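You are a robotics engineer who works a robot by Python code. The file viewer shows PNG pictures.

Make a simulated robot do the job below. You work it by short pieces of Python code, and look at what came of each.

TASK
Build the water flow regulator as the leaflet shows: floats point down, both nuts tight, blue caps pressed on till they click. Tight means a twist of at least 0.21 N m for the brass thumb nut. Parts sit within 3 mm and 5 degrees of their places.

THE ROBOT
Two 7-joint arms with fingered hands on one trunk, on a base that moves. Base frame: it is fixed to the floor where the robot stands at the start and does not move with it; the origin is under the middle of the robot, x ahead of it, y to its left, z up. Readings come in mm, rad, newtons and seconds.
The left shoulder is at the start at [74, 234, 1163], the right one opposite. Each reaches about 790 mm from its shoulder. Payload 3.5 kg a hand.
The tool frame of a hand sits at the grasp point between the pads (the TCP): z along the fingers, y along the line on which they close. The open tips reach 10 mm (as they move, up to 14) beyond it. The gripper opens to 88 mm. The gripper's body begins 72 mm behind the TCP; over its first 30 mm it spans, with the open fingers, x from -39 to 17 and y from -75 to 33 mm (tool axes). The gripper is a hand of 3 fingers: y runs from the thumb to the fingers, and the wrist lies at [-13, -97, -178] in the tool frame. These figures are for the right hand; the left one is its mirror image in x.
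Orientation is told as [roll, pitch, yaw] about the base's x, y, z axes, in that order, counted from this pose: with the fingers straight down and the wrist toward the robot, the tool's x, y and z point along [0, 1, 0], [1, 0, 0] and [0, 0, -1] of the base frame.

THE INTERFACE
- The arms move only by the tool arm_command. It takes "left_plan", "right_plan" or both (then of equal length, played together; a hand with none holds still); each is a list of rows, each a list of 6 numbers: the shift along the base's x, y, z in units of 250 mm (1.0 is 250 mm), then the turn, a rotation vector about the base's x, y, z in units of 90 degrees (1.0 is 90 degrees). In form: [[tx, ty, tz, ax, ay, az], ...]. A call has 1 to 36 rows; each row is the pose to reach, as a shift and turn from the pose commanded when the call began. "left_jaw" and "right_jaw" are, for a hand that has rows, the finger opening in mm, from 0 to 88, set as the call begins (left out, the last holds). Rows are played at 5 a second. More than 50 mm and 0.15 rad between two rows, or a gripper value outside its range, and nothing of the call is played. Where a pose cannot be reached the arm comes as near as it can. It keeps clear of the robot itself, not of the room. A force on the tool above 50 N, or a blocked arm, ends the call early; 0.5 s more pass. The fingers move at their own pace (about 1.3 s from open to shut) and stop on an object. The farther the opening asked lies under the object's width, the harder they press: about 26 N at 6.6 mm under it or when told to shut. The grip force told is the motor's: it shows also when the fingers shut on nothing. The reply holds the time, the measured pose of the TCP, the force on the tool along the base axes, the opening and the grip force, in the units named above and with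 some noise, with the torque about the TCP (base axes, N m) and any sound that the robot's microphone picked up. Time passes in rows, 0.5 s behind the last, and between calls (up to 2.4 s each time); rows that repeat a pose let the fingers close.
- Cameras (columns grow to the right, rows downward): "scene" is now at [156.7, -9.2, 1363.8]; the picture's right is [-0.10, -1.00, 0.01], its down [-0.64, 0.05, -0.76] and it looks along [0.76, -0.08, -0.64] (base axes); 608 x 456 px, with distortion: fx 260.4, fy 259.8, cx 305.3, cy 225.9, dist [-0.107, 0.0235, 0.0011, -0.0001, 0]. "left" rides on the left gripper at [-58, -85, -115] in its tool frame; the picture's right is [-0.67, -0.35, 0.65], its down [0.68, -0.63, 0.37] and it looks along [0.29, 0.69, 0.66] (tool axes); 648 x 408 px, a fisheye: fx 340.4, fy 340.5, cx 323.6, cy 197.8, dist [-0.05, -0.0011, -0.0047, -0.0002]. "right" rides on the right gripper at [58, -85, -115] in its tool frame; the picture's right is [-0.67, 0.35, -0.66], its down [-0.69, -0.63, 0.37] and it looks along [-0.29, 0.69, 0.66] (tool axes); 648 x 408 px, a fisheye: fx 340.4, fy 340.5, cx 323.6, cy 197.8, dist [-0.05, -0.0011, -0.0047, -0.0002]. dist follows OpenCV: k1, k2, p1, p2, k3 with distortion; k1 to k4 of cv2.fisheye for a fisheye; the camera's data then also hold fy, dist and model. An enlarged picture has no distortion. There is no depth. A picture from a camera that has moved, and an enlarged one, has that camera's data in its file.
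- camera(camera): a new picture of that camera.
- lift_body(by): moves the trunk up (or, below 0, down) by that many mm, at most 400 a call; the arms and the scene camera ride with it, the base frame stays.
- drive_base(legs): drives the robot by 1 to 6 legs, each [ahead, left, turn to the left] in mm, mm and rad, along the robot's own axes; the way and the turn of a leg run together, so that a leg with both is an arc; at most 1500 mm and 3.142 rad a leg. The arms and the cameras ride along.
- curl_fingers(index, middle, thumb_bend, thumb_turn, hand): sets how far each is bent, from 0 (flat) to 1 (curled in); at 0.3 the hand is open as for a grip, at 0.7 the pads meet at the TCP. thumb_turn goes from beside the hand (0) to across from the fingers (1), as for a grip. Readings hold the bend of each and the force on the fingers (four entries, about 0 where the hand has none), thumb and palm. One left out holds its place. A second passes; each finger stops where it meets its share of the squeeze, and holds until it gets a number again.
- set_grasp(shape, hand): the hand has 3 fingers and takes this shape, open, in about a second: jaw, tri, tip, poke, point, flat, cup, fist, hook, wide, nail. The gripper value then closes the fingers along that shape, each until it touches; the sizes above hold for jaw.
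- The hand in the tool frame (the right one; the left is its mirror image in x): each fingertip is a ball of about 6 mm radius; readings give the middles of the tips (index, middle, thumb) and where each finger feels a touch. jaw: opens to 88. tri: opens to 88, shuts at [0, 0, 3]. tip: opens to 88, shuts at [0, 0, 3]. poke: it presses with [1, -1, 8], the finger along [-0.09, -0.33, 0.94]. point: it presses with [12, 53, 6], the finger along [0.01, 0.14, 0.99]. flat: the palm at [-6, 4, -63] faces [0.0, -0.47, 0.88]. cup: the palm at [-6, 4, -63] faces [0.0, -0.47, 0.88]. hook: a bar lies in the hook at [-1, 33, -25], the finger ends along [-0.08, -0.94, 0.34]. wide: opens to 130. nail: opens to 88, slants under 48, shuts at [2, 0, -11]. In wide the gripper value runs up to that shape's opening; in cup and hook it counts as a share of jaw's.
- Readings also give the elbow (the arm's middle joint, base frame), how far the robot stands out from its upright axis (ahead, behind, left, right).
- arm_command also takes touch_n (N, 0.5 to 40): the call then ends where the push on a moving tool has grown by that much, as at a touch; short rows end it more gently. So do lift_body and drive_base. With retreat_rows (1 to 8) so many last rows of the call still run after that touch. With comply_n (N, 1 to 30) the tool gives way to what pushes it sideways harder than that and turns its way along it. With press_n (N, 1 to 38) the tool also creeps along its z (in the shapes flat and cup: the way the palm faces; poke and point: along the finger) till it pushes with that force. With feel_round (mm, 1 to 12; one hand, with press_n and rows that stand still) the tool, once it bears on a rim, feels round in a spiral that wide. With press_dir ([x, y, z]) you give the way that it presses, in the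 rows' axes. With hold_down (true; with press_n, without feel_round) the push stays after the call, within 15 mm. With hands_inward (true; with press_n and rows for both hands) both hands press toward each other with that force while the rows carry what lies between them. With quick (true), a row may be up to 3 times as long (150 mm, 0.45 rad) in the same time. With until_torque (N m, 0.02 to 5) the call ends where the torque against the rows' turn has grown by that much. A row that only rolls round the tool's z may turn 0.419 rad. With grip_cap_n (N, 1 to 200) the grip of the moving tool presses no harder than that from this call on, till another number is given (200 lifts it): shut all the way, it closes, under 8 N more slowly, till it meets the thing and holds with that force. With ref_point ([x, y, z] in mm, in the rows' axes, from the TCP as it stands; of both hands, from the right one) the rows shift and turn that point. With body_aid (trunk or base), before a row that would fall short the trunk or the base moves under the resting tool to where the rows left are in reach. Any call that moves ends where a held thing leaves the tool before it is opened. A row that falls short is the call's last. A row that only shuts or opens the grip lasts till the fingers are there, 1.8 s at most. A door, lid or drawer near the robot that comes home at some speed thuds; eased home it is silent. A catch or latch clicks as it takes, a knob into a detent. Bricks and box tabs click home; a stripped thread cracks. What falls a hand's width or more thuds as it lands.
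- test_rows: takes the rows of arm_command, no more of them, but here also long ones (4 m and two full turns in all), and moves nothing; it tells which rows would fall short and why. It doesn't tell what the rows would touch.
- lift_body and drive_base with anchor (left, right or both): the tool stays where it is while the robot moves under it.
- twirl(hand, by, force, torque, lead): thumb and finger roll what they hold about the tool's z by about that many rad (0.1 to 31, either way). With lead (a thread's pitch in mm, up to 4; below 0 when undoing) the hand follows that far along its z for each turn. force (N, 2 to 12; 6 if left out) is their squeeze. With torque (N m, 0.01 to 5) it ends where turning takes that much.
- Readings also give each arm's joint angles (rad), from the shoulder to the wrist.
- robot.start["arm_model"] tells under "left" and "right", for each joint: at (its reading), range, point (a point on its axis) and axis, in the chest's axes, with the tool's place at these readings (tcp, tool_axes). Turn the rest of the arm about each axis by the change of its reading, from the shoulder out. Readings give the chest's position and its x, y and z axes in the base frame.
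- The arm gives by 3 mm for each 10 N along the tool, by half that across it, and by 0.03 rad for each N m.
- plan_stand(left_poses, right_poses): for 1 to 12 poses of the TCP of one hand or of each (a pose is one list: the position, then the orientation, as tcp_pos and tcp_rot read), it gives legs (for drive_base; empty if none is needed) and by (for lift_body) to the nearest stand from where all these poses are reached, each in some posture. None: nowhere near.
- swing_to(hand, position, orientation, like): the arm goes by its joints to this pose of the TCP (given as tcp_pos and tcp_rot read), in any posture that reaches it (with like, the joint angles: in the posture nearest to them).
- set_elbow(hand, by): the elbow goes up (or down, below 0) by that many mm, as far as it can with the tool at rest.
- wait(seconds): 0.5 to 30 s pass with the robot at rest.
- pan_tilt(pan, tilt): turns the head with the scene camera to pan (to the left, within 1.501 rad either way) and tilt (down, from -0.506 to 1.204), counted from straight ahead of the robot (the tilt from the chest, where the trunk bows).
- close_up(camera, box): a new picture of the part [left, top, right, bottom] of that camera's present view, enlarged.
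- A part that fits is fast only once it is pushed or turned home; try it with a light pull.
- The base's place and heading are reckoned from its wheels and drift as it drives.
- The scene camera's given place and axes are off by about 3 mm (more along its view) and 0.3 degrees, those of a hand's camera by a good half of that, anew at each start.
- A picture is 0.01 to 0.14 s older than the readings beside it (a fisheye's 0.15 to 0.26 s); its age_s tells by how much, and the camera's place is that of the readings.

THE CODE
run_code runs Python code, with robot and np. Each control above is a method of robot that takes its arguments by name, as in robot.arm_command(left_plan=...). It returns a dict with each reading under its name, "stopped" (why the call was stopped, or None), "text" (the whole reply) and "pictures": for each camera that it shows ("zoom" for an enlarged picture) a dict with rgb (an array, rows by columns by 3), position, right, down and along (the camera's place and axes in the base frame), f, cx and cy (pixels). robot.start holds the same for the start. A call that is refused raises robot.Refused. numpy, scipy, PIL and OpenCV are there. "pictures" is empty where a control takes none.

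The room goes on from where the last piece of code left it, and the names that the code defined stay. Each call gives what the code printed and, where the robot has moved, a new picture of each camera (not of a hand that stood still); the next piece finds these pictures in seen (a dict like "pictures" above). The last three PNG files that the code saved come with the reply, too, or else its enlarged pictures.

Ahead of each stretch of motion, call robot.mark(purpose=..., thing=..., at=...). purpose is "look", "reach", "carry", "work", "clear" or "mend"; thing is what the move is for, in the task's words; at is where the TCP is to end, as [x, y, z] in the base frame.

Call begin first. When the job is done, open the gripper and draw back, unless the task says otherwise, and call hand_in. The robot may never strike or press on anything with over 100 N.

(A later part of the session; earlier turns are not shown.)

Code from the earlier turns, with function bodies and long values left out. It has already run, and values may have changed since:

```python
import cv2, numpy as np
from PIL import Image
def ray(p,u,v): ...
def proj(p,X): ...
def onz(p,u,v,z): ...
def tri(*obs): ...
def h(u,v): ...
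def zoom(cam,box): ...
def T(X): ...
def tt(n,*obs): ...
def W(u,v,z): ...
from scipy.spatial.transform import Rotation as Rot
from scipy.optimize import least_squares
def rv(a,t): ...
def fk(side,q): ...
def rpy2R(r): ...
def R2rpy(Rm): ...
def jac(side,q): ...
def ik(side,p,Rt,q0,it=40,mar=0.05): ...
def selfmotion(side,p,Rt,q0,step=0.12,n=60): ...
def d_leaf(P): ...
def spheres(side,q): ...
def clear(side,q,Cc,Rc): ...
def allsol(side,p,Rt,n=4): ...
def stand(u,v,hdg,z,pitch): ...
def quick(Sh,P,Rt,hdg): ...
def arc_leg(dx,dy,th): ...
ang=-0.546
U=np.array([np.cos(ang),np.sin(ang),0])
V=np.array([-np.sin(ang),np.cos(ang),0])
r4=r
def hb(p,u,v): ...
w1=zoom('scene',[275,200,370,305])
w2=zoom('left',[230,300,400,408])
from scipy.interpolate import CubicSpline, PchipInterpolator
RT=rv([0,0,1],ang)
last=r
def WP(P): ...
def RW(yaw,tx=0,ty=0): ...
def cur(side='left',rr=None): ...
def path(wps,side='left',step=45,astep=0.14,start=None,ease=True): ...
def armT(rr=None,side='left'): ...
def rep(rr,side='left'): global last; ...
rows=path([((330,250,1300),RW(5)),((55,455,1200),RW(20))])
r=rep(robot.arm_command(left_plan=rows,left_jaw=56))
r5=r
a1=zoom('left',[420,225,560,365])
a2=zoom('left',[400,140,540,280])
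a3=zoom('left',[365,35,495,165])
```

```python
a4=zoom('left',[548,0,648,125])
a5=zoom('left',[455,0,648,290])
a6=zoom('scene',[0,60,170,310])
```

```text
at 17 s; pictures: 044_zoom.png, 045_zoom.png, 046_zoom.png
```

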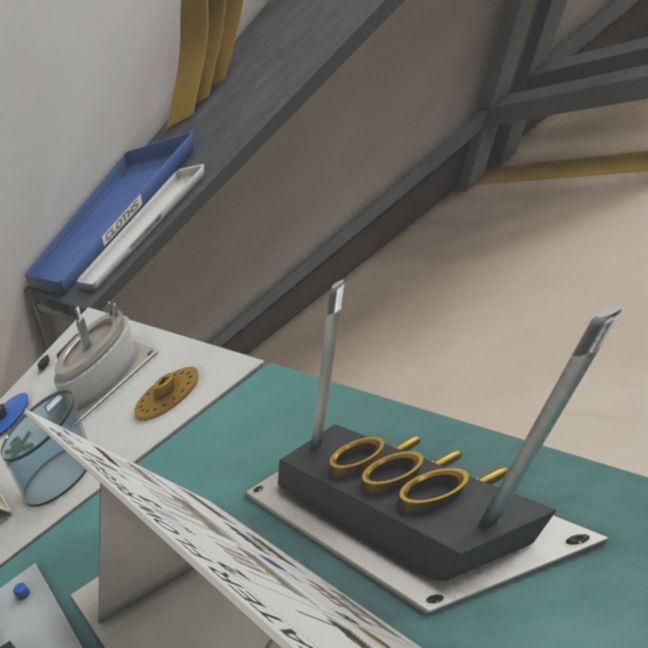

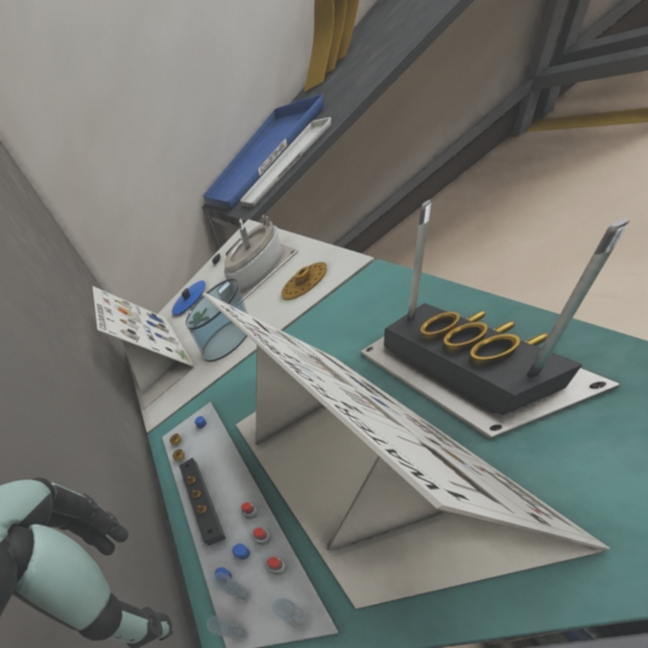

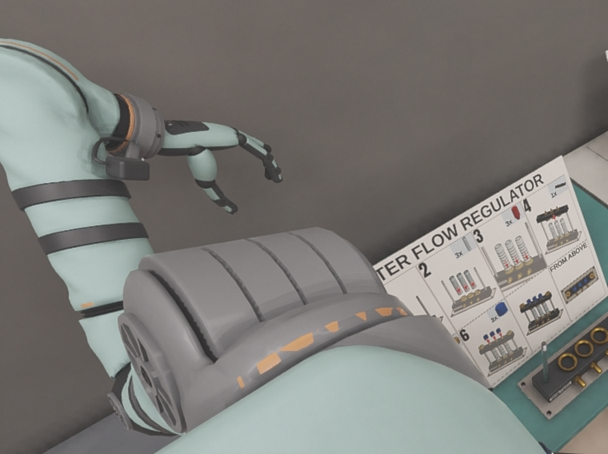

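```python
w4=zoom('scene',[275,200,370,305])
print(r5['robot x, y, heading'],r4['robot x, y, heading'],r5['chest axes'])
for nm,z,z_ in (('w1',w1,None),('w4',w4,None)): print(nm,T(z['position']),z['along'])
tt('rod1',(w1,184,222),(a4,609,312))
tt('rod2',(w1,412,46),(a4,339,283))
tt('s1',(w1,250,270),(a4,434,486))
tt('s2',(w1,294,234),(a4,392,468))
tt('s3',(w1,336,200),(a4,357,453))
tt('h1',(w1,132,331),(a4,435,598))
tt('h2',(w1,201,408),(a4,577,540))
tt('h4',(w1,370,136),(a4,258,489))
tt('leafTR',(a6,563,155),(a4,28,411),(w2,97,611))
tt('cap3',(w2,301,503),(a3,257,205))
tt('trayFR',(w2,333,370),(a3,315,112))
tt('trayBR',(w2,186,481),(a3,64,294))
tt('tealBR',(w2,135,413),(a3,-3,270))
for z in (1115,1125): print('leafTL',T(onz(a5,438,511,z)))
```

```text
[906.8, -435.2, -0.547] [907.0, -435.2, -0.547] [[0.8542, -0.5199, 0.0003], [0.5199, 0.8542, -0.0008], [0.0001, 0.0008, 1.0]]
w1 [  71.152 -140.594 1578.   ] [ 0.528  0.169 -0.832]
w4 [  63.531 -139.608 1578.   ] [ 0.532  0.166 -0.831]
rod1 [1238. -303. 1043.] [ 240.   91. 1043.] [1.31, 1.31]
rod2 [1390. -396. 1044.] [ 419.   91. 1044.] [0.33, 0.33]
s1 [1280. -329.  914.] [290.  91. 914.] [0.61, 0.61]
s2 [1314. -350.  914.] [330.  91. 914.] [0.77, 0.77]
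s3 [1348. -370.  914.] [369.  91. 914.] [0.51, 0.51]
h1 [1234. -260.  869.] [215. 126. 869.] [1.55, 1.55]
h2 [1197. -322.  867.] [216.  54. 867.] [0.98, 0.98]
h4 [1432. -378.  870.] [445. 128. 870.] [0.59, 0.59]
leafTR [1555. -237. 1124.] [ 477.  312. 1124.] [2.84, 3.64, 3.51]
cap3 [1662. -182.  884.] [540. 415. 884.] [0.77, 0.77]
trayFR [1691. -245.  865.] [598. 376. 865.] [1.08, 1.08]
trayBR [1770. -119.  866.] [599. 525. 866.] [1.66, 1.66]
tealBR [1841. -120.  865.] [660. 561. 865.] [2.88, 2.88]
leafTL [  60.005  302.515 1115.   ]
leafTL [  56.657  305.883 1125.   ]
at 17 s; pictures: 047_zoom.png
```

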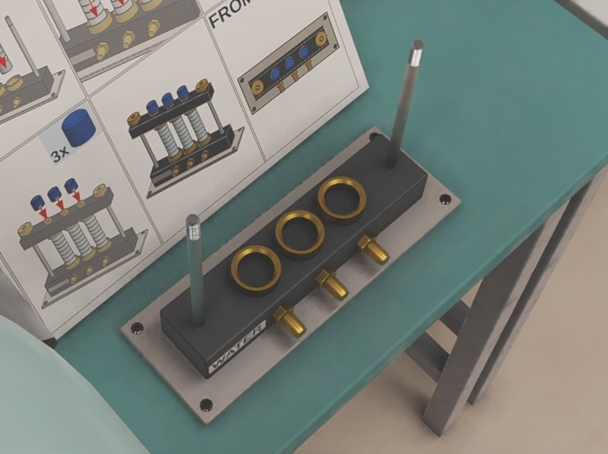

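```python
def height(p,u,v,XY):
    o,d=ray(p,u,v);s=((WP([*XY,0])-o)[:2]@d[:2])/(d[:2]@d[:2]);X=T(o+s*d);return X
for n,b,t in (('C',(399,305),(343,259)),('B',(188,209),(108,161)),('A',(177,348),(88,322))):
    B=T(onz(a1,*b,866));print(n,B,height(a1,*t,B[:2]))
for n,p,z in (('f1',(460,431),903),('f2',(391,289),903),('f3',(331,167),903),('c1',(301,373),885),('c2',(216,483),885),('hole1',(160,285),906)):
    print(n,T(onz(a2,*p,z)))
for n,p,z in (('n1',(143,381),878),('n2',(127,299),878),('hole2',(193,443),906)): print(n,T(onz(a3,*p,z)))
from PIL import ImageDraw
def circ(P,r,n=48):
    t=np.linspace(0,2*np.pi,n+1);return np.array([WP([P[0]+r*np.cos(a),P[1]+r*np.sin(a),P[2]]) for a in t])
def show(p,name,circles=(),lines=(),pts=(),crop=None,sc=2,gain=1.0):
    im=p['rgb'].astype(float)
    if gain!=1: im=(im-np.median(im))*gain+128
    im=Image.fromarray(np.clip(im,0,255).astype(np.uint8));x0=y0=0
    if crop: im=im.crop(crop);x0,y0=crop[:2]
    im=im.resize((int(im.width*sc),int(im.height*sc)),Image.BICUBIC);d=ImageDraw.Draw(im)
    f=lambda X:[((a-x0+.5)*sc-.5,(b-y0+.5)*sc-.5) for a,b in np.atleast_2d(proj(p,X))]
    for c in circles:
        for q in f(circ(c[0],c[1],60)): d.ellipse([q[0]-1,q[1]-1,q[0]+1,q[1]+1],fill=c[2] if len(c)>2 else 'yellow')
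    for l in lines: d.line(f([WP(a) for a in l]),fill='cyan',width=1)
    for P in pts:
        q=f(WP(P))[0];d.line([q[0]-5,q[1],q[0]+5,q[1]],fill='magenta');d.line([q[0],q[1]-5,q[0],q[1]+5],fill='magenta')
    im.save(name+'.png')
show(a1,'o1',crop=(30,80,460,400),sc=2.5,gain=2.5)
```

```text
C [ 56.44  411.308 866.   ] [ 57.1   410.219 972.447]
B [112.942 471.979 866.   ] [112.926 471.998 961.499]
A [ 58.203 497.252 866.   ] [ 58.409 497.144 964.08 ]
f1 [136.277 405.601 903.   ]
f2 [190.377 405.315 903.   ]
f3 [244.535 405.243 903.   ]
c1 [181.576 445.648 885.   ]
c2 [153.313 487.796 885.   ]
hole1 [227.226 477.059 906.   ]
n1 [487.034 494.813 878.   ]
n2 [546.151 488.88  878.   ]
hole2 [404.335 475.389 906.   ]
at 17 s; pictures: o1.png
```

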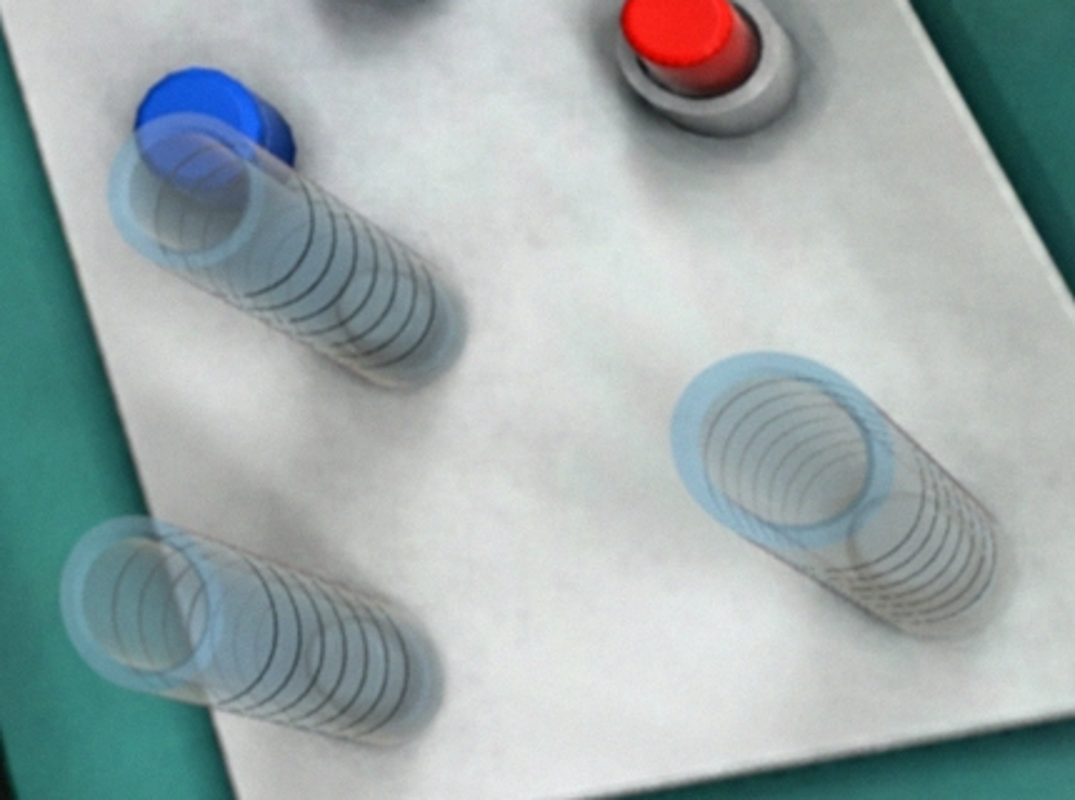

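```python
def un(pts,crop,sc): return [((x+.5)/sc-.5+crop[0],(y+.5)/sc-.5+crop[1]) for x,y in pts]
cr=(30,80)
obs=dict(C=(un([(671,430),(893,465),(765,352),(800,546)],cr,2.5),un([(1016,560),(955,641),(1000,615)],cr,2.5)),
 B=(un([(108,185),(265,197),(180,113),(192,268)],cr,2.5),un([(467,325),(400,390),(450,367)],cr,2.5)),
 A=(un([(61,595),(226,612),(137,516),(150,692)],cr,2.5),un([(443,680),(385,746),(428,722)],cr,2.5)))
def res(x):
    out=[]
    for i,k in enumerate('CBA'):
        c=x[2*i:2*i+2]
        for p in obs[k][0]: out.append(np.linalg.norm(T(onz(a1,*p,x[6]))[:2]-c)-x[7])
        for p in obs[k][1]: out.append(np.linalg.norm(T(onz(a1,*p,866))[:2]-c)-x[7])
    return out
s=least_squares(res,[56,411,113,472,58,497,970,12]);print(s.x,np.round(s.fun,2))
# float, cap, nut, socket sizes
def dia(p,a,b,z): return np.linalg.norm(onz(p,*a,z)-onz(p,*b,z))
print('float',dia(a2,(432,430),(489,433),903),'holder',dia(a2,(429,447),(511,450),880),'cap',dia(a2,(267,372),(336,376),885))
print('tube inner',dia(a1,*un([(703,445),(872,455)],cr,2.5),s.x[6]))
print('sock out',dia(w1,(225,270),(275,270),914),'in',dia(w1,(230,270),(270,270),914))
print('nut',dia(a3,(121,386),(168,381),878),'rod',dia(w1,(178,235),(192,235),1035))
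print([T(onz(a2,*p,906)) for p in [(131,335),(216,301)]],[T(onz(a3,*p,906)) for p in [(151,444),(221,400)]])
```

```text
[ 57.938 411.269 113.555 471.657  58.471 496.891 966.707  12.047] [ 0.07 -0.37  0.22 -0.67  0.12  0.79  0.25 -0.22  0.11  0.16 -0.25 -0.19
  0.49 -0.15 -0.21  0.22 -0.01 -0.09 -0.23  0.28 -0.29]
float 15.723363555776094 holder 23.515588746512204 cap 24.02748669548566
tube inner 18.089288827779992
sock out 32.832295984831944 in 26.265836724915697
nut 27.40303711941504 rod 7.668287695447409
[array([212.301, 493.962, 906.   ]), array([211.174, 459.733, 906.   ])] [array([417.783, 492.649, 906.   ]), array([417.459, 458.147, 906.   ])]
at 17 s; pictures: none, as the robot has not moved
```

```python
def simrows(rows,rr,side='left',sub=4,Wt=None):
    q=np.array(rr[side+'_joint angles'],float);Cw=np.array(rr['chest position']);Rw=np.array(rr['chest axes']).T
    p0,R0_,_,_=fk(side,q);p0=Cw+Rw@p0;R0_=Rw@R0_;prev=np.zeros(6);out=[]
    for row in rows:
        row=np.array(row)
        for k in range(1,sub+1):
            x=prev+(row-prev)*k/sub
            p=p0+x[:3]*250;Rm=Rot.from_rotvec(x[3:]*np.pi/2).as_matrix()@R0_
            qn=ik(side,Rw.T@(p-Cw),Rw.T@Rm,q,mar=0.02)
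            if qn is not None:q=qn
        prev=row;out.append(q)
    return out
qs=simrows(rows,r4);print(qs[-1],r5['left_joint angles'])
Cc,Rc=armT(r5)
def elb(q): return Cc+Rc@fk('left',q)[2][3]
print(elb(qs[-1]))
def postures(P,Rw,q0,every=3):
    Cc,Rc=armT()
    p=Rc.T@(np.array(P,float)-Cc);Rt=Rc.T@RT.T@Rw
    q=ik('left',p,Rt,q0,100)
    if q is None: print('no ik');return []
    sm=selfmotion('left',p,Rt,q);sm.sort(key=lambda q:q[2])
    for q in sm[::every]: print(q.round(2),(Cc+Rc@fk('left',q)[2][3]).round(0),np.round(clear('left',q,Cc,Rc)))
    return sm
LEAF=dict(u0=55,u1=480,poly=np.array([(148,862),(305,1128),(315,1123),(315,1000),(340,862)],float),wall=575)
print('here');postures(T(r5['left_tcp_pos']),RW(20),r5['left_joint angles'])
print('tube C');postures((58,411,952),RW(0),r5['left_joint angles'])
print('place');postures((290,91,990),RW(-70),r4['left_joint angles']);
```

```text
[ 1.495  2.545 -1.59   2.282  2.    -0.969  0.444] [-0.517, 0.613, 1.592, 1.871, 2.128, -2.391, 0.354]
[-112.444  280.707 1482.243]
here
[-1.05  0.68  1.32  1.87  2.04 -1.57  0.02] [-213.  219. 1294.] [159.  70.]
[-0.86  0.64  1.41  1.87  2.03 -1.84  0.12] [-186.  222. 1248.] [159.  70.]
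[-0.67  0.62  1.5   1.88  2.06 -2.11  0.23] [-150.  228. 1211.] [159.  70.]
[-0.51  0.62  1.58  1.88  2.11 -2.39  0.36] [-112.  234. 1186.] [127.  70.]
[-0.38  0.62  1.64  1.87  2.22 -2.66  0.51] [ -79.  240. 1172.] [95. 70.]
tube C
[-1.09  0.9   0.37  1.53  2.35 -0.65 -1.21] [-186.  256. 1311.] [ 62. 101.]
[-1.02  0.77  0.49  1.54  2.15 -0.81 -1.05] [-194.  234. 1280.] [ 62. 101.]
[-0.93  0.63  0.64  1.54  1.99 -1.01 -0.92] [-193.  209. 1243.] [ 62. 101.]
[-0.82  0.5   0.8   1.55  1.88 -1.23 -0.84] [-180.  184. 1203.] [ 62. 101.]
[-0.68  0.38  0.97  1.56  1.79 -1.47 -0.78] [-155.  163. 1166.] [ 62. 101.]
[-0.53  0.29  1.16  1.56  1.72 -1.71 -0.73] [-120.  148. 1135.] [ 62. 101.]
[-0.37  0.24  1.36  1.57  1.67 -1.94 -0.71] [ -77.  140. 1111.] [ 55. 101.]
[-0.2   0.22  1.57  1.57  1.61 -2.18 -0.69] [ -30.  138. 1097.] [ 36. 101.]
[-0.02  0.23  1.77  1.57  1.55 -2.4  -0.69] [  20.  145. 1093.] [ 11. 101.]
[ 0.15  0.29  1.98  1.56  1.46 -2.61 -0.71] [  69.  159. 1100.] [-16. 101.]
[ 0.3   0.39  2.18  1.56  1.3  -2.74 -0.81] [ 113.  180. 1118.] [-39. 101.]
[ 0.41  0.48  2.32  1.55  1.08 -2.74 -0.99] [ 141.  200. 1140.] [-46. 101.]
[ 0.49  0.57  2.43  1.55  0.84 -2.67 -1.18] [ 159.  217. 1161.] [-35. 101.]
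place
[ 1.21  1.46 -2.17  2.1   2.81 -0.07 -1.84] [ 180.  317. 1408.] [ 72. 198.]
[ 1.18  1.47 -2.13  2.1   2.56 -0.08 -1.59] [ 176.  319. 1405.] [ 72. 196.]
[ 1.14  1.48 -2.07  2.1   2.31 -0.09 -1.34] [ 171.  321. 1402.] [ 72. 194.]
[ 1.06  1.49 -1.98  2.1   2.08 -0.13 -1.1 ] [ 163.  325. 1396.] [ 71. 190.]
[ 0.92  1.51 -1.8   2.11  1.9  -0.2  -0.92] [ 149.  330. 1385.] [ 70. 185.]
[ 0.72  1.52 -1.56  2.11  1.81 -0.3  -0.81] [ 132.  336. 1371.] [ 68. 179.]
[ 0.5   1.51 -1.3   2.1   1.77 -0.4  -0.74] [ 114.  340. 1355.] [ 65. 175.]
[ 0.3   1.47 -1.04  2.1   1.74 -0.52 -0.69] [  94.  341. 1335.] [ 62. 174.]
[ 0.1   1.4  -0.78  2.09  1.72 -0.66 -0.66] [  72.  340. 1310.] [ 58. 175.]
[-0.06  1.28 -0.55  2.08  1.71 -0.84 -0.62] [  47.  332. 1278.] [ 50. 183.]
[-0.17  1.12 -0.34  2.08  1.7  -1.06 -0.58] [  22.  315. 1238.] [ 37. 200.]
[-0.23  0.93 -0.18  2.07  1.7  -1.31 -0.55] [   1.  286. 1196.] [ 16. 229.]
[-0.25  0.73 -0.03  2.07  1.7  -1.56 -0.52] [ -12.  247. 1156.] [ 20. 268.]
[-0.25  0.53  0.1   2.07  1.71 -1.83 -0.49] [ -15.  200. 1122.] [ 39. 315.]
[-0.22  0.33  0.22  2.07  1.73 -2.09 -0.45] [  -7.  150. 1097.] [ 63. 339.]
[-0.16  0.14  0.35  2.08  1.77 -2.36 -0.4 ] [   8.  100. 1082.] [ 72. 339.]
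[-0.1  -0.01  0.48  2.08  1.84 -2.63 -0.32] [  29.   57. 1077.] [ 72. 339.]
at 17 s; pictures: none, as the robot has not moved
```

```python
QUP=[1.5,2.0,-1.6,1.3,2.0,-0.9,0.0];QBK=[-0.8,0.8,0.6,1.3,2.0,-1.0,-0.8]
for nm,P,y in (('f1',(136,405,893),-20),('f3',(244,405,893),-25),('c1',(181,446,878),-10),('tB',(113,472,952),0)):
    for q0 in (QUP,QBK):
        print(nm,y);postures(P,RW(y),q0,every=4)
```

```text
f1 -20
no ik
f1 -20
[-0.69  1.14 -0.1   1.24  2.73 -0.74 -1.63] [ -87.  310. 1281.] [39. 75.]
[-0.69  0.99  0.12  1.24  2.42 -0.87 -1.42] [-104.  289. 1253.] [39. 75.]
[-0.64  0.82  0.35  1.24  2.15 -1.07 -1.24] [-111.  262. 1217.] [39. 75.]
[-0.55  0.64  0.6   1.25  1.93 -1.32 -1.13] [-103.  230. 1176.] [29. 75.]
[-0.41  0.48  0.87  1.26  1.76 -1.6  -1.06] [ -75.  200. 1140.] [12. 75.]
[-0.24  0.36  1.16  1.26  1.6  -1.88 -1.03] [ -31.  177. 1113.] [-10.  75.]
[-0.04  0.31  1.46  1.27  1.43 -2.13 -1.04] [  24.  165. 1101.] [-36.  75.]
[ 0.17  0.32  1.77  1.27  1.22 -2.33 -1.12] [  82.  167. 1105.] [-54.  75.]
[ 0.35  0.38  2.05  1.26  0.94 -2.4  -1.29] [ 130.  179. 1124.] [-44.  75.]
[ 0.49  0.48  2.27  1.26  0.62 -2.36 -1.51] [ 163.  198. 1148.] [-52.  75.]
[ 0.59  0.59  2.47  1.25  0.3  -2.25 -1.73] [ 183.  219. 1176.] [-45.  75.]
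f3 -25
no ik
f3 -25
[-0.29  1.24 -0.43  1.1   2.76 -0.75 -1.54] [  -0.  328. 1269.] [37. 68.]
[-0.34  1.11 -0.17  1.09  2.45 -0.86 -1.35] [ -17.  314. 1244.] [23. 68.]
[-0.35  0.96  0.1   1.09  2.17 -1.03 -1.19] [ -27.  294. 1213.] [ 0. 68.]
[-0.3   0.78  0.38  1.1   1.92 -1.25 -1.09] [ -24.  266. 1178.] [-26.  68.]
[-0.21  0.62  0.66  1.1   1.71 -1.5  -1.03] [  -5.  236. 1145.] [-54.  68.]
[-0.07  0.48  0.96  1.11  1.51 -1.75 -1.02] [  30.  207. 1122.] [-48.  68.]
[ 0.11  0.39  1.27  1.12  1.29 -1.97 -1.06] [  76.  187. 1114.] [-53.  68.]
[ 0.29  0.36  1.59  1.12  1.05 -2.11 -1.17] [ 125.  177. 1121.] [-46.  68.]
[ 0.47  0.39  1.87  1.12  0.75 -2.16 -1.33] [ 168.  179. 1140.] [-45.  68.]
[ 0.61  0.46  2.13  1.11  0.44 -2.12 -1.53] [ 200.  189. 1166.] [-52.  68.]
[ 0.72  0.56  2.36  1.11  0.12 -2.02 -1.73] [ 221.  205. 1195.] [-38.  68.]
c1 -10
no ik
c1 -10
[-0.46  1.13 -0.22  1.01  2.74 -0.72 -1.51] [ -43.  313. 1254.] [37. 50.]
[-0.47  1.    0.03  1.01  2.41 -0.83 -1.32] [ -55.  297. 1230.] [28. 50.]
[-0.45  0.85  0.29  1.01  2.12 -1.   -1.18] [ -59.  275. 1201.] [16. 50.]
[-0.37  0.7   0.58  1.02  1.86 -1.21 -1.08] [ -50.  250. 1169.] [ 2. 50.]
[-0.25  0.56  0.87  1.02  1.63 -1.44 -1.04] [ -25.  225. 1140.] [-17.  50.]
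[-0.1   0.46  1.18  1.03  1.41 -1.67 -1.05] [  14.  206. 1122.] [-39.  50.]
[ 0.08  0.42  1.5   1.03  1.18 -1.85 -1.12] [  61.  196. 1117.] [-55.  50.]
[ 0.26  0.44  1.82  1.03  0.91 -1.97 -1.24] [ 106.  197. 1126.] [-47.  50.]
[ 0.41  0.5   2.11  1.03  0.61 -2.   -1.4 ] [ 143.  208. 1146.] [-47.  50.]
[ 0.53  0.6   2.37  1.02  0.3  -1.95 -1.59] [ 168.  225. 1172.] [-48.  50.]
tB 0
no ik
tB 0
[-0.89  1.19  0.11  1.26  2.79 -0.65 -1.41] [-109.  313. 1322.] [75. 40.]
[-0.86  1.05  0.28  1.26  2.46 -0.76 -1.18] [-125.  296. 1294.] [75. 40.]
[-0.78  0.89  0.48  1.27  2.17 -0.95 -0.99] [-133.  273. 1255.] [75. 40.]
[-0.66  0.72  0.71  1.27  1.94 -1.2  -0.86] [-124.  247. 1209.] [74. 40.]
[-0.5   0.58  0.96  1.28  1.76 -1.48 -0.78] [ -96.  223. 1166.] [52. 40.]
[-0.3   0.47  1.23  1.29  1.6  -1.77 -0.75] [ -50.  205. 1134.] [23. 40.]
[-0.09  0.43  1.52  1.29  1.44 -2.04 -0.77] [   8.  198. 1118.] [-11.  40.]
[ 0.13  0.45  1.81  1.29  1.23 -2.26 -0.85] [  69.  202. 1121.] [-49.  40.]
[ 0.33  0.53  2.07  1.29  0.95 -2.35 -1.01] [ 120.  217. 1143.] [-42.  40.]
[ 0.48  0.63  2.29  1.28  0.64 -2.33 -1.23] [ 153.  236. 1173.] [-23.  40.]
[ 0.59  0.75  2.47  1.27  0.31 -2.22 -1.46] [ 172.  255. 1205.] [ 2. 40.]
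at 17 s; pictures: none, as the robot has not moved
```

```python
robot.mark(purpose='reach',thing='first tube',at=list(W(58,411,952)))
r=rep(robot.set_elbow(hand='left',by=90))
rows=path([((58,413,1060),RW(3)),((58,411,1005),RW(0))])
r=rep(robot.arm_command(left_plan=rows,left_jaw=50))
b1=zoom('left',[290,170,500,380])
show(b1,'o1',circles=[((58,411.3,966.7),12),((58,411.3,866),12)],sc=1.5)
```

```text
t 18.1 stop: None | TCP [  51.1  455.1 1200.5] rpy [ 0.1  0.1 20. ] | F [-0.5  0.1  0. ] Tq [-0.032 -0.043  0.   ] | w 57.0 g 0.0
   elbow [-204.  215. 1282.] q [-0.988, 0.661, 1.36, 1.873, 2.046, -1.662, 0.045] clear(leaf,wall) [159.  72.] chest [  -3.7 -194.2 1377.8]
t 20.4 stop: None | TCP [  56.6  411.5 1005.9] rpy [-0.2 -0.3  0.3] | F [ 0.5 -0.5 -0.5] Tq [ 0.005 -0.009  0.02 ] | w 51.0 g 0.1
   elbow [-149.  156. 1163.] q [-0.656, 0.354, 1.14, 1.689, 1.854, -1.716, -0.588] clear(leaf,wall) [ 65. 100.] chest [  -2.7 -193.5 1379. ]
    ["left joints allow a turn about the tool's z of: [3.491, -4.363]"]
at 20 s; pictures: scene, left, o1.png
```

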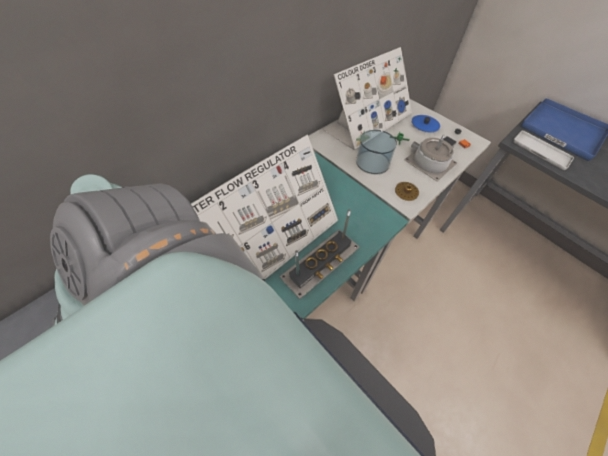

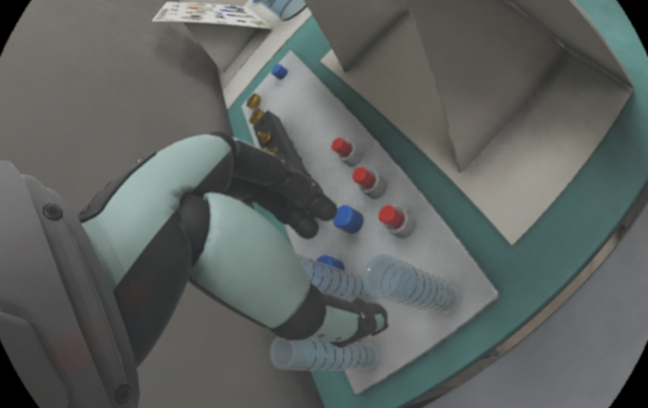

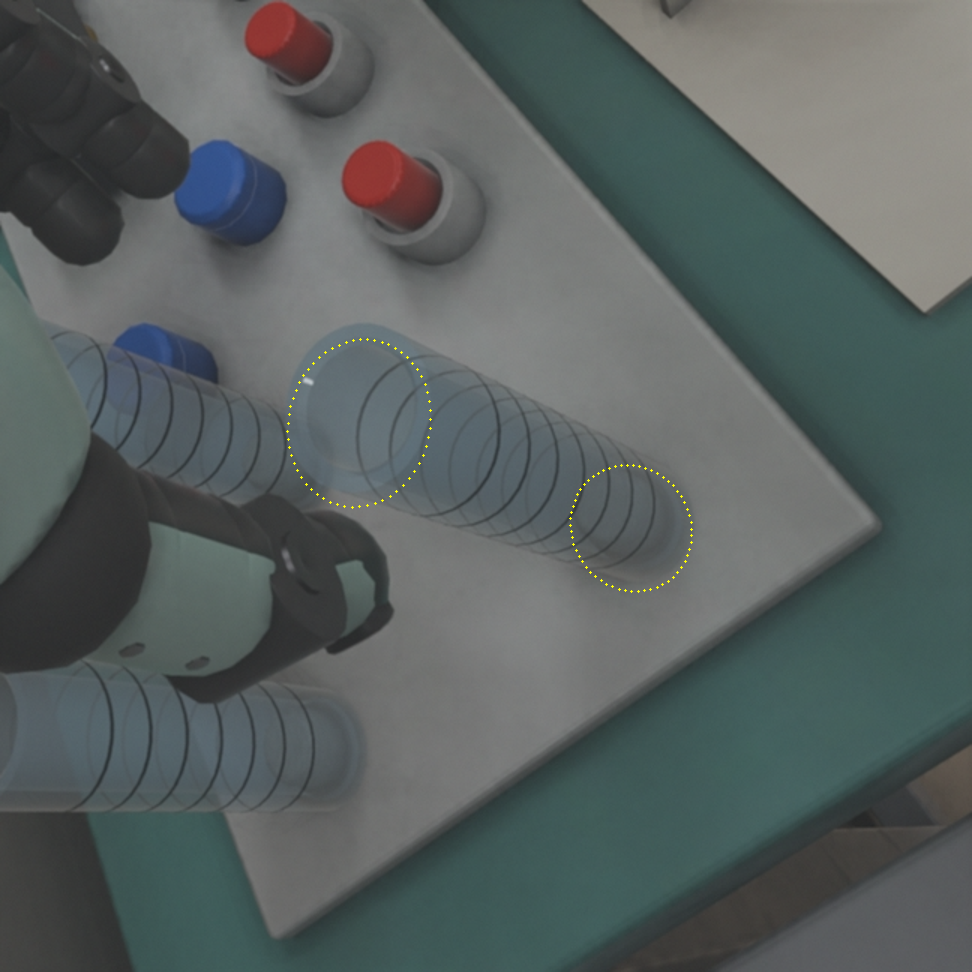

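```python
r6=r;P6=dict(seen)
fake=dict(r5);fake['left_joint angles']=[-0.988, 0.661, 1.36, 1.873, 2.046, -1.662, 0.045]
print(simrows(rows,fake)[-1])
show(b1,'o1',crop=(170,190,490,420),sc=3,gain=3)
b2=zoom('left',[300,110,440,250])
```

```text
[-0.673  0.362  1.125  1.699  1.854 -1.696 -0.589]
at 20 s; pictures: o1.png
```

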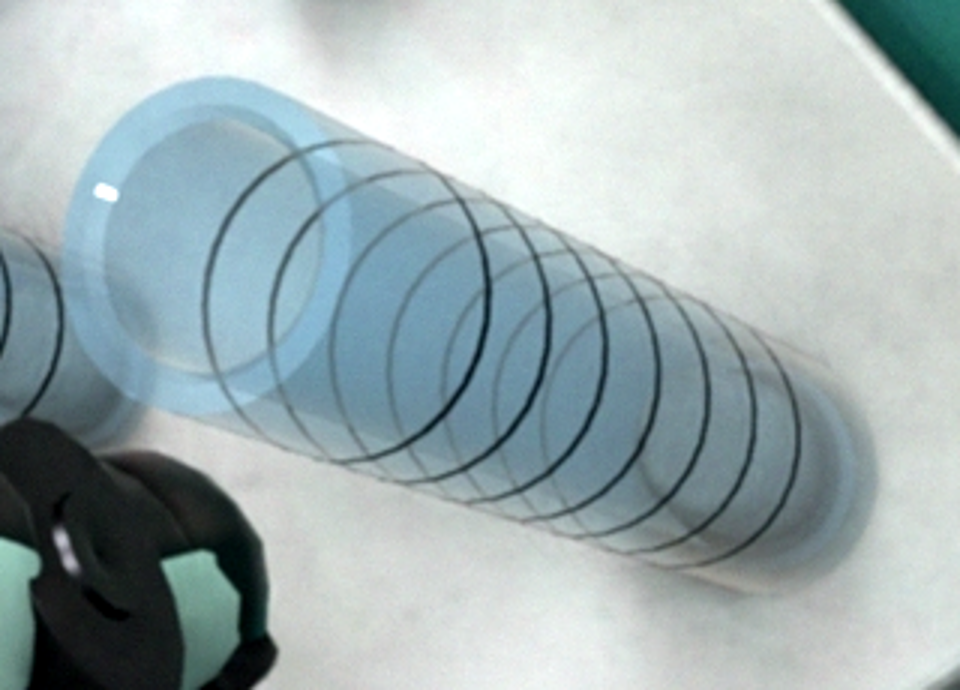

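```python
top=un([(64,250),(352,235),(218,76),(195,413)],(170,190),3);bot=un([(868,470),(800,575)],(170,190),3)
def res(x):
    out=[]
    for pic,pts,z in ((b1,top,x[2]),(b1,bot,866),(a1,obs['C'][0],x[2])):
        for p in pts: out.append(np.linalg.norm(T(onz(pic,*p,z))[:2]-x[:2])-12)
    return out
s=least_squares(res,[58,411,967]);print(s.x,np.round(s.fun,2))
tt('f1',(b1,379/1.5,177/1.5),(a2,460,431))
tt('f2',(b1,274/1.5,30/1.5),(a2,391,289))
tt('c1',(b1,212/1.5,183/1.5),(a2,301,373))
print(r6['left_fingertips'])
Image.fromarray(b2['rgb']).save('o2.png')
```

```text
[ 59.485 410.552 966.748] [ 0.14  0.23  0.94 -0.53 -0.22 -0.98  0.15 -0.25 -1.42  1.05]
f1 [1314.   18.  897.] [139. 405. 897.] [1.15, 1.15]
f2 [1359.  -10.  900.] [192. 404. 900.] [1.33, 1.33]
c1 [1370.   30.  887.] [181. 444. 887.] [0.9, 0.9]
[[-4.7, 30.6, 4.5], [8.9, 30.6, 3.2], [-0.6, -31.6, 3.0]]
at 20 s; pictures: o2.png
```

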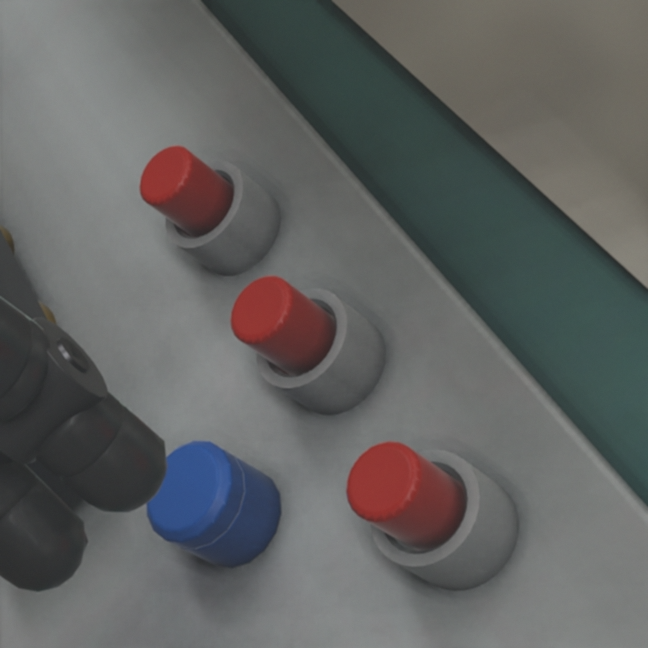

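```python
Z6=[0.]*6
rows=path([((60,409.3,955),RW(0))],step=25)
r=rep(robot.arm_command(left_plan=rows))
r=rep(robot.arm_command(left_plan=[Z6,Z6],left_jaw=0,grip_cap_n=12))
print(r['left_fingertips'],r['left_finger forces'],[k for k in r.keys() if 'left' in k])
b3=zoom('left',[270,150,530,400])
rg=r
```

```text
t 21.6 stop: None | TCP [ 61.1 408.4 956.2] rpy [-0.1  0.  -0.4] | F [-0.  -0.4  0.3] Tq [ 0.027 -0.007  0.04 ] | w 51.0 g 0.0
   elbow [-128.  149. 1141.] q [-0.572, 0.304, 1.129, 1.583, 1.752, -1.676, -0.73] clear(leaf,wall) [ 61. 103.] chest [  -2.  -193.8 1378.2]
    ["left joints allow a turn about the tool's z of: [3.491, -4.363]"]
t 23.6 stop: None | TCP [ 61.1 408.5 956.5] rpy [-0.1  0.  -0.4] | F [-0.8 -0.2  1.1] Tq [ 0.027 -0.007  0.02 ] | w 16.0 g 11.8
   elbow [-128.  149. 1141.] q [-0.572, 0.304, 1.129, 1.585, 1.751, -1.676, -0.728] clear(leaf,wall) [ 61. 103.] chest [  -2.2 -193.7 1378.3]
    ["left joints allow a turn about the tool's z of: [3.491, -4.363]"]
[[-5.3, 9.6, 2.9], [9.9, 13.4, 3.0], [-1.4, -16.5, 2.5]] [5.5, 5.1, 0.1, 0.0, 10.7, 0.1] ['left_tcp_pos', 'left_tcp_rot', 'left_ft_force', 'left_mean force', 'left_ft_torque', 'left_gripper_width', 'left_gripper_force', 'left_shape', 'left_bend', 'left_finger forces', 'left_fingertips', 'left_touch', 'left_joint angles', 'left_elbow', "left joints allow a turn about the tool's z of", 'trunk travel left (down, up)']
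at 24 s; pictures: scene, left, 055_zoom.png
```

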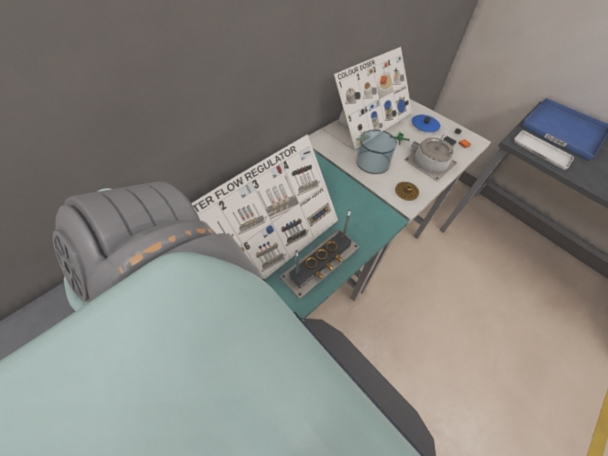

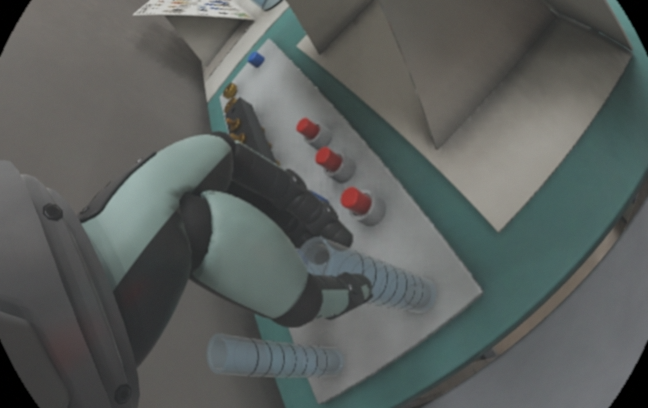

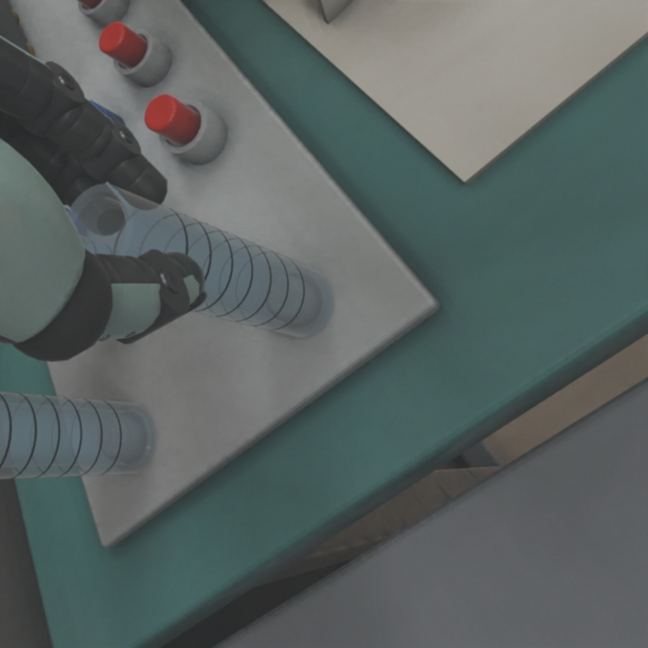

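```python
print(rg['left_touch'],rg['left_mean force'])
b4=zoom('left',[290,215,450,335])
show(b4,'o1',circles=[((59.5,410.5,z),12) for z in (966.7,866)],sc=1.7,gain=2.5)
```

```text
[[-3.4, 7.4, 2.5], [8.6, 10.2, 3.3], [1.0, -12.0, 1.9]] [-0.02, 0.08, -0.14]
at 24 s; pictures: o1.png
```

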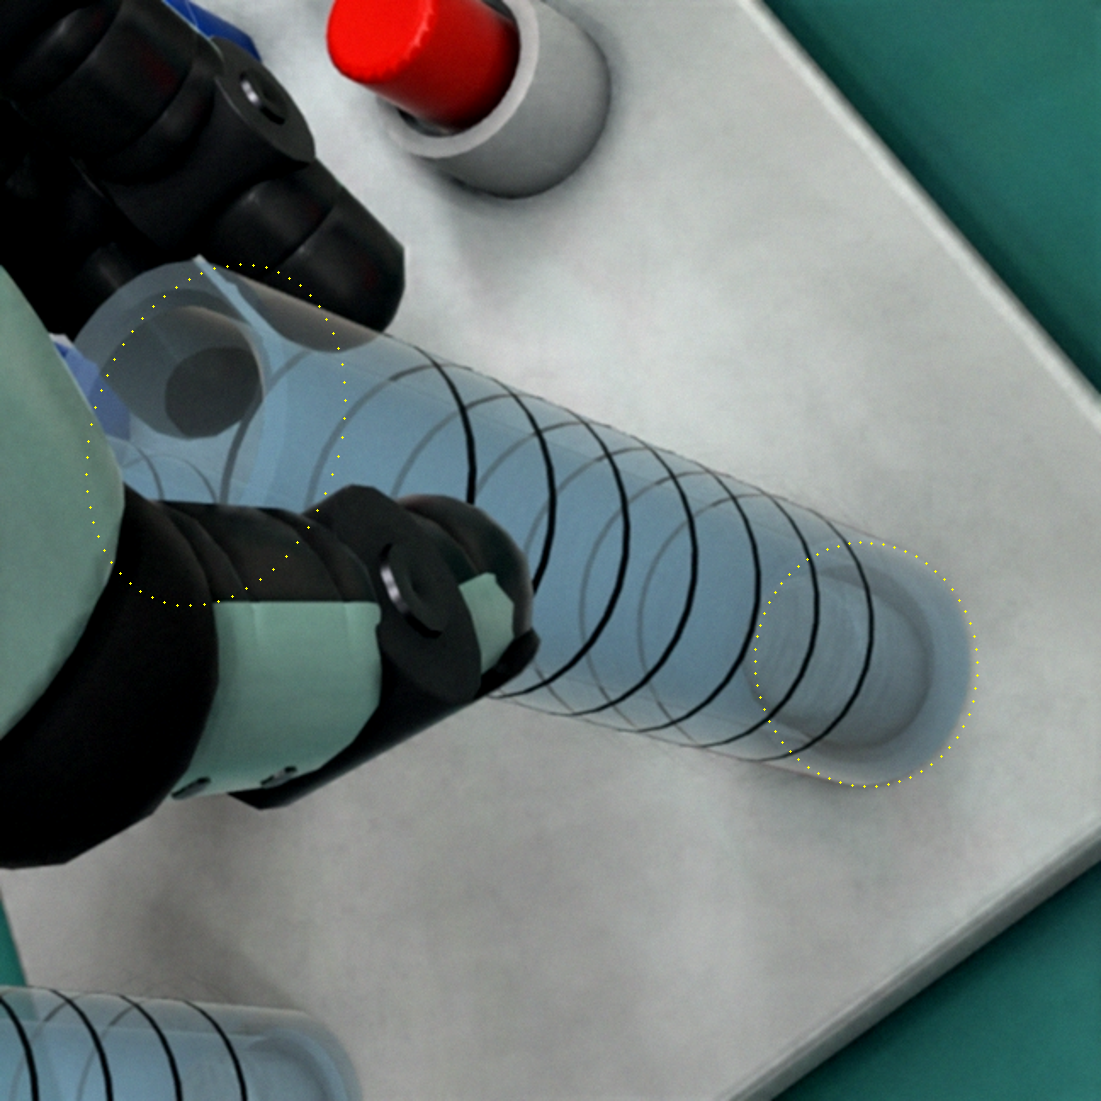

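```python
from scipy import ndimage as ndi
from scipy.optimize import minimize
def ridge(p,s):
    g=p['rgb'].astype(float).mean(2);g=np.log(g+15)
    k=cv2.getStructuringElement(cv2.MORPH_ELLIPSE,(9,9))
    g=ndi.gaussian_filter(g,0.7)
    bh=cv2.morphologyEx(g,cv2.MORPH_CLOSE,k)-g
    return ndi.gaussian_filter(np.clip(bh,0,0.25),s)
def tube_pts(B,ax,hs,r,cam,n=80,near=True):
    ax=ax/np.linalg.norm(ax);e1=np.cross(ax,[1,0,0]);e1/=np.linalg.norm(e1);e2=np.cross(ax,e1)
    c=cam-B;a0=np.arctan2(c@e2,c@e1)
    t=a0+np.linspace(-1.9,1.9,n)
    ring=r*(np.cos(t)[:,None]*e1+np.sin(t)[:,None]*e2)
    return np.concatenate([B+ax*h_+ring for h_ in hs])
def samp(M,uv): return ndi.map_coordinates(M,[uv[:,1],uv[:,0]],order=1,mode='constant')
def fitgen(p,mk,x0,scl,sig=(5,2.5,1.2)):
    x=np.array(x0,float);scl=np.array(scl,float)
    for s in sig:
        M=ridge(p,s)
        f=lambda y:-samp(M,proj(p,mk(x+y*scl))).mean()/M.max()
        o=minimize(f,np.zeros(len(x)),method='Nelder-Mead',options=dict(initial_simplex=np.vstack([np.zeros(len(x)),np.eye(len(x))*s/4]),xatol=1e-3,fatol=1e-6,maxiter=3000))
        x=x+o.x*scl
    return x,-o.fun
def drawpts(p,X,name,sc=1.7,gain=2.5,extra=None):
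    im=p['rgb'].astype(float);im=np.clip((im-np.median(im))*gain+128,0,255).astype(np.uint8)
    im=Image.fromarray(im).resize((int(im.shape[1]*sc),int(im.shape[0]*sc)),Image.BICUBIC);d=ImageDraw.Draw(im)
    for XX,c in ((X,'yellow'),(extra,'red')):
        if XX is None: continue
        for a,b in np.atleast_2d(proj(p,XX)): a=(a+.5)*sc-.5;b=(b+.5)*sc-.5;d.ellipse([a-1,b-1,a+1,b+1],fill=c)
    im.save(name+'.png')
up=np.array([0,0,1.])
# ring heights from the standing tube
for h0 in (16,18,20):
    x,sc_=fitgen(b1,lambda x:tube_pts(W(x[0],x[1],866),up,x[2]+x[3]*np.arange(7),x[4],b1['position']),[59.5,410.5,h0,10,12.1],[1,1,1,.2,.2]);print(x,sc_)
drawpts(b1,tube_pts(W(x[0],x[1],866),up,x[2]+x[3]*np.arange(7),x[4],b1['position'],20),'o1')
```

```text
[ 52.753 408.024   6.738  10.779  -0.   ] 0.6689228249955145
[ 60.33  413.364 -16.688  11.794  -0.   ] 0.6688850344656286
[ 56.184 408.228  11.794  10.538   5.386] 0.2908443592585758
at 24 s; pictures: o1.png
```

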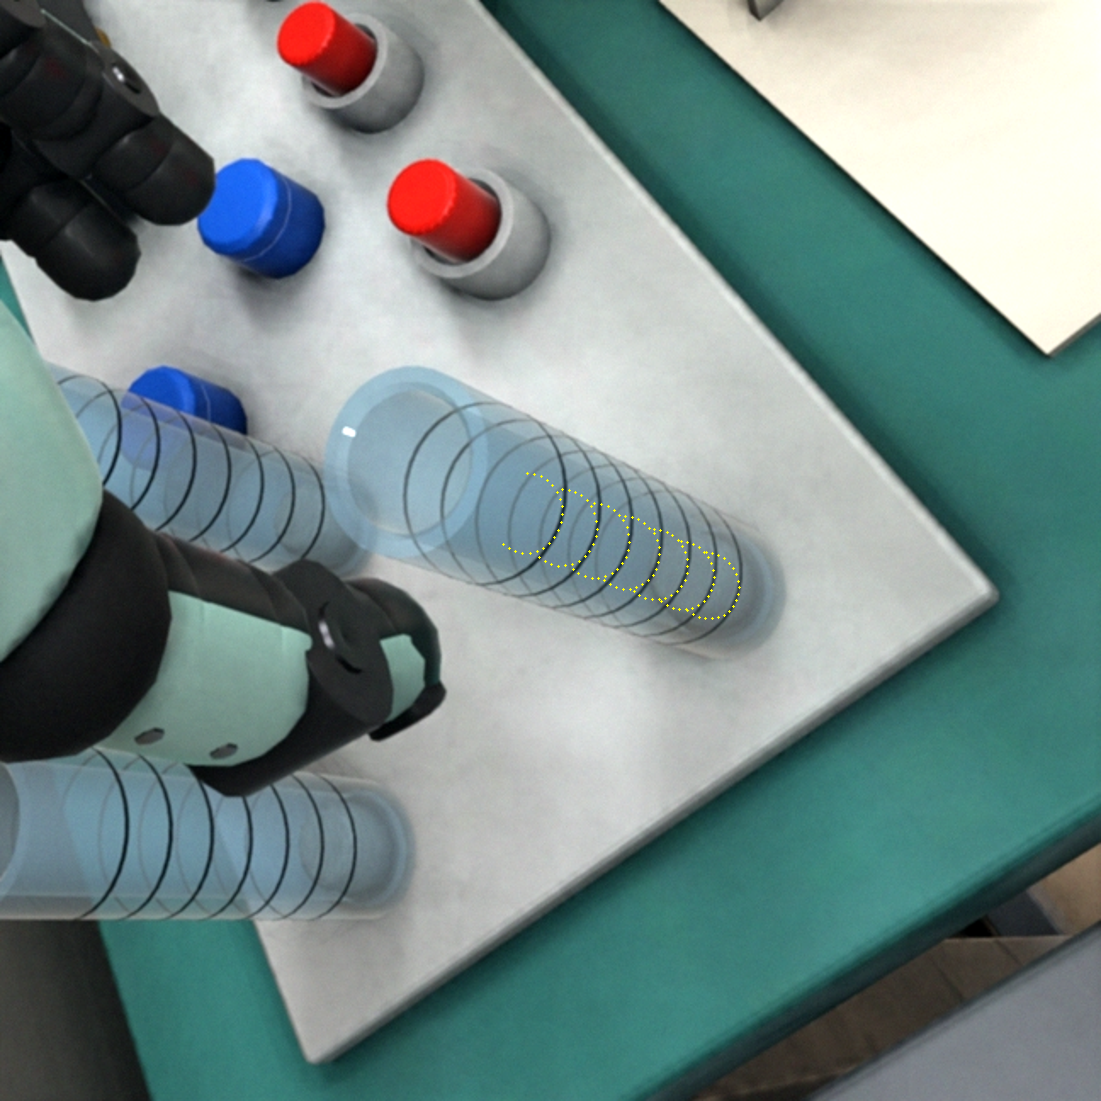

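```python
best=None
for h0 in (16,18,20,22):
    x,sc_=fitgen(b1,lambda x:tube_pts(W(x[0],x[1],866),up,x[2]+x[3]*np.arange(7),12.1,b1['position']),[59.5,410.5,h0,10],[1,1,1,.2],sig=(2.5,1.2));print(x,sc_)
    if best is None or sc_>best[1]:best=(x,sc_)
x=best[0]
drawpts(b1,tube_pts(W(x[0],x[1],866),up,x[2]+x[3]*np.arange(7),12.1,b1['position'],20),'o1')
HSR=20+10*np.arange(7)
def mk(x,pic,n=80): return tube_pts(W(x[0],x[1],x[2]),up+U*x[3]+V*x[4],HSR,12.1,pic['position'],n)
best=None
for z0 in (864,866,868):
  for tv in (0,0.03):
    x,sc_=fitgen(b4,lambda x:mk(x,b4),[59.5,410.5,z0,0,tv],[1,1,1,.01,.01]);print(x,sc_)
    if best is None or sc_>best[1]:best=(x,sc_)
x=best[0];drawpts(b4,mk(x,b4,20),'o2')
```

```text
[ 59.979 410.185  18.67   10.235] 0.33521784696087203
[ 59.979 410.184  18.671  10.235] 0.33521784163358276
[ 59.98  410.185  18.67   10.235] 0.33521783549792494
[ 59.979 410.185  18.669  10.235] 0.3352178537910429
[ 58.706 409.856 869.779   0.015   0.026] 0.5170367527219334
[ 58.706 409.856 869.779   0.015   0.026] 0.5170368941994168
[ 58.705 409.856 869.78    0.015   0.026] 0.5170368793330503
[ 58.704 409.855 869.783   0.015   0.026] 0.5170366163821071
[ 58.705 409.856 869.78    0.015   0.026] 0.5170366597978273
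[ 58.706 409.856 869.78    0.015   0.026] 0.5170367539649414
at 24 s; pictures: o1.png, o2.png
```

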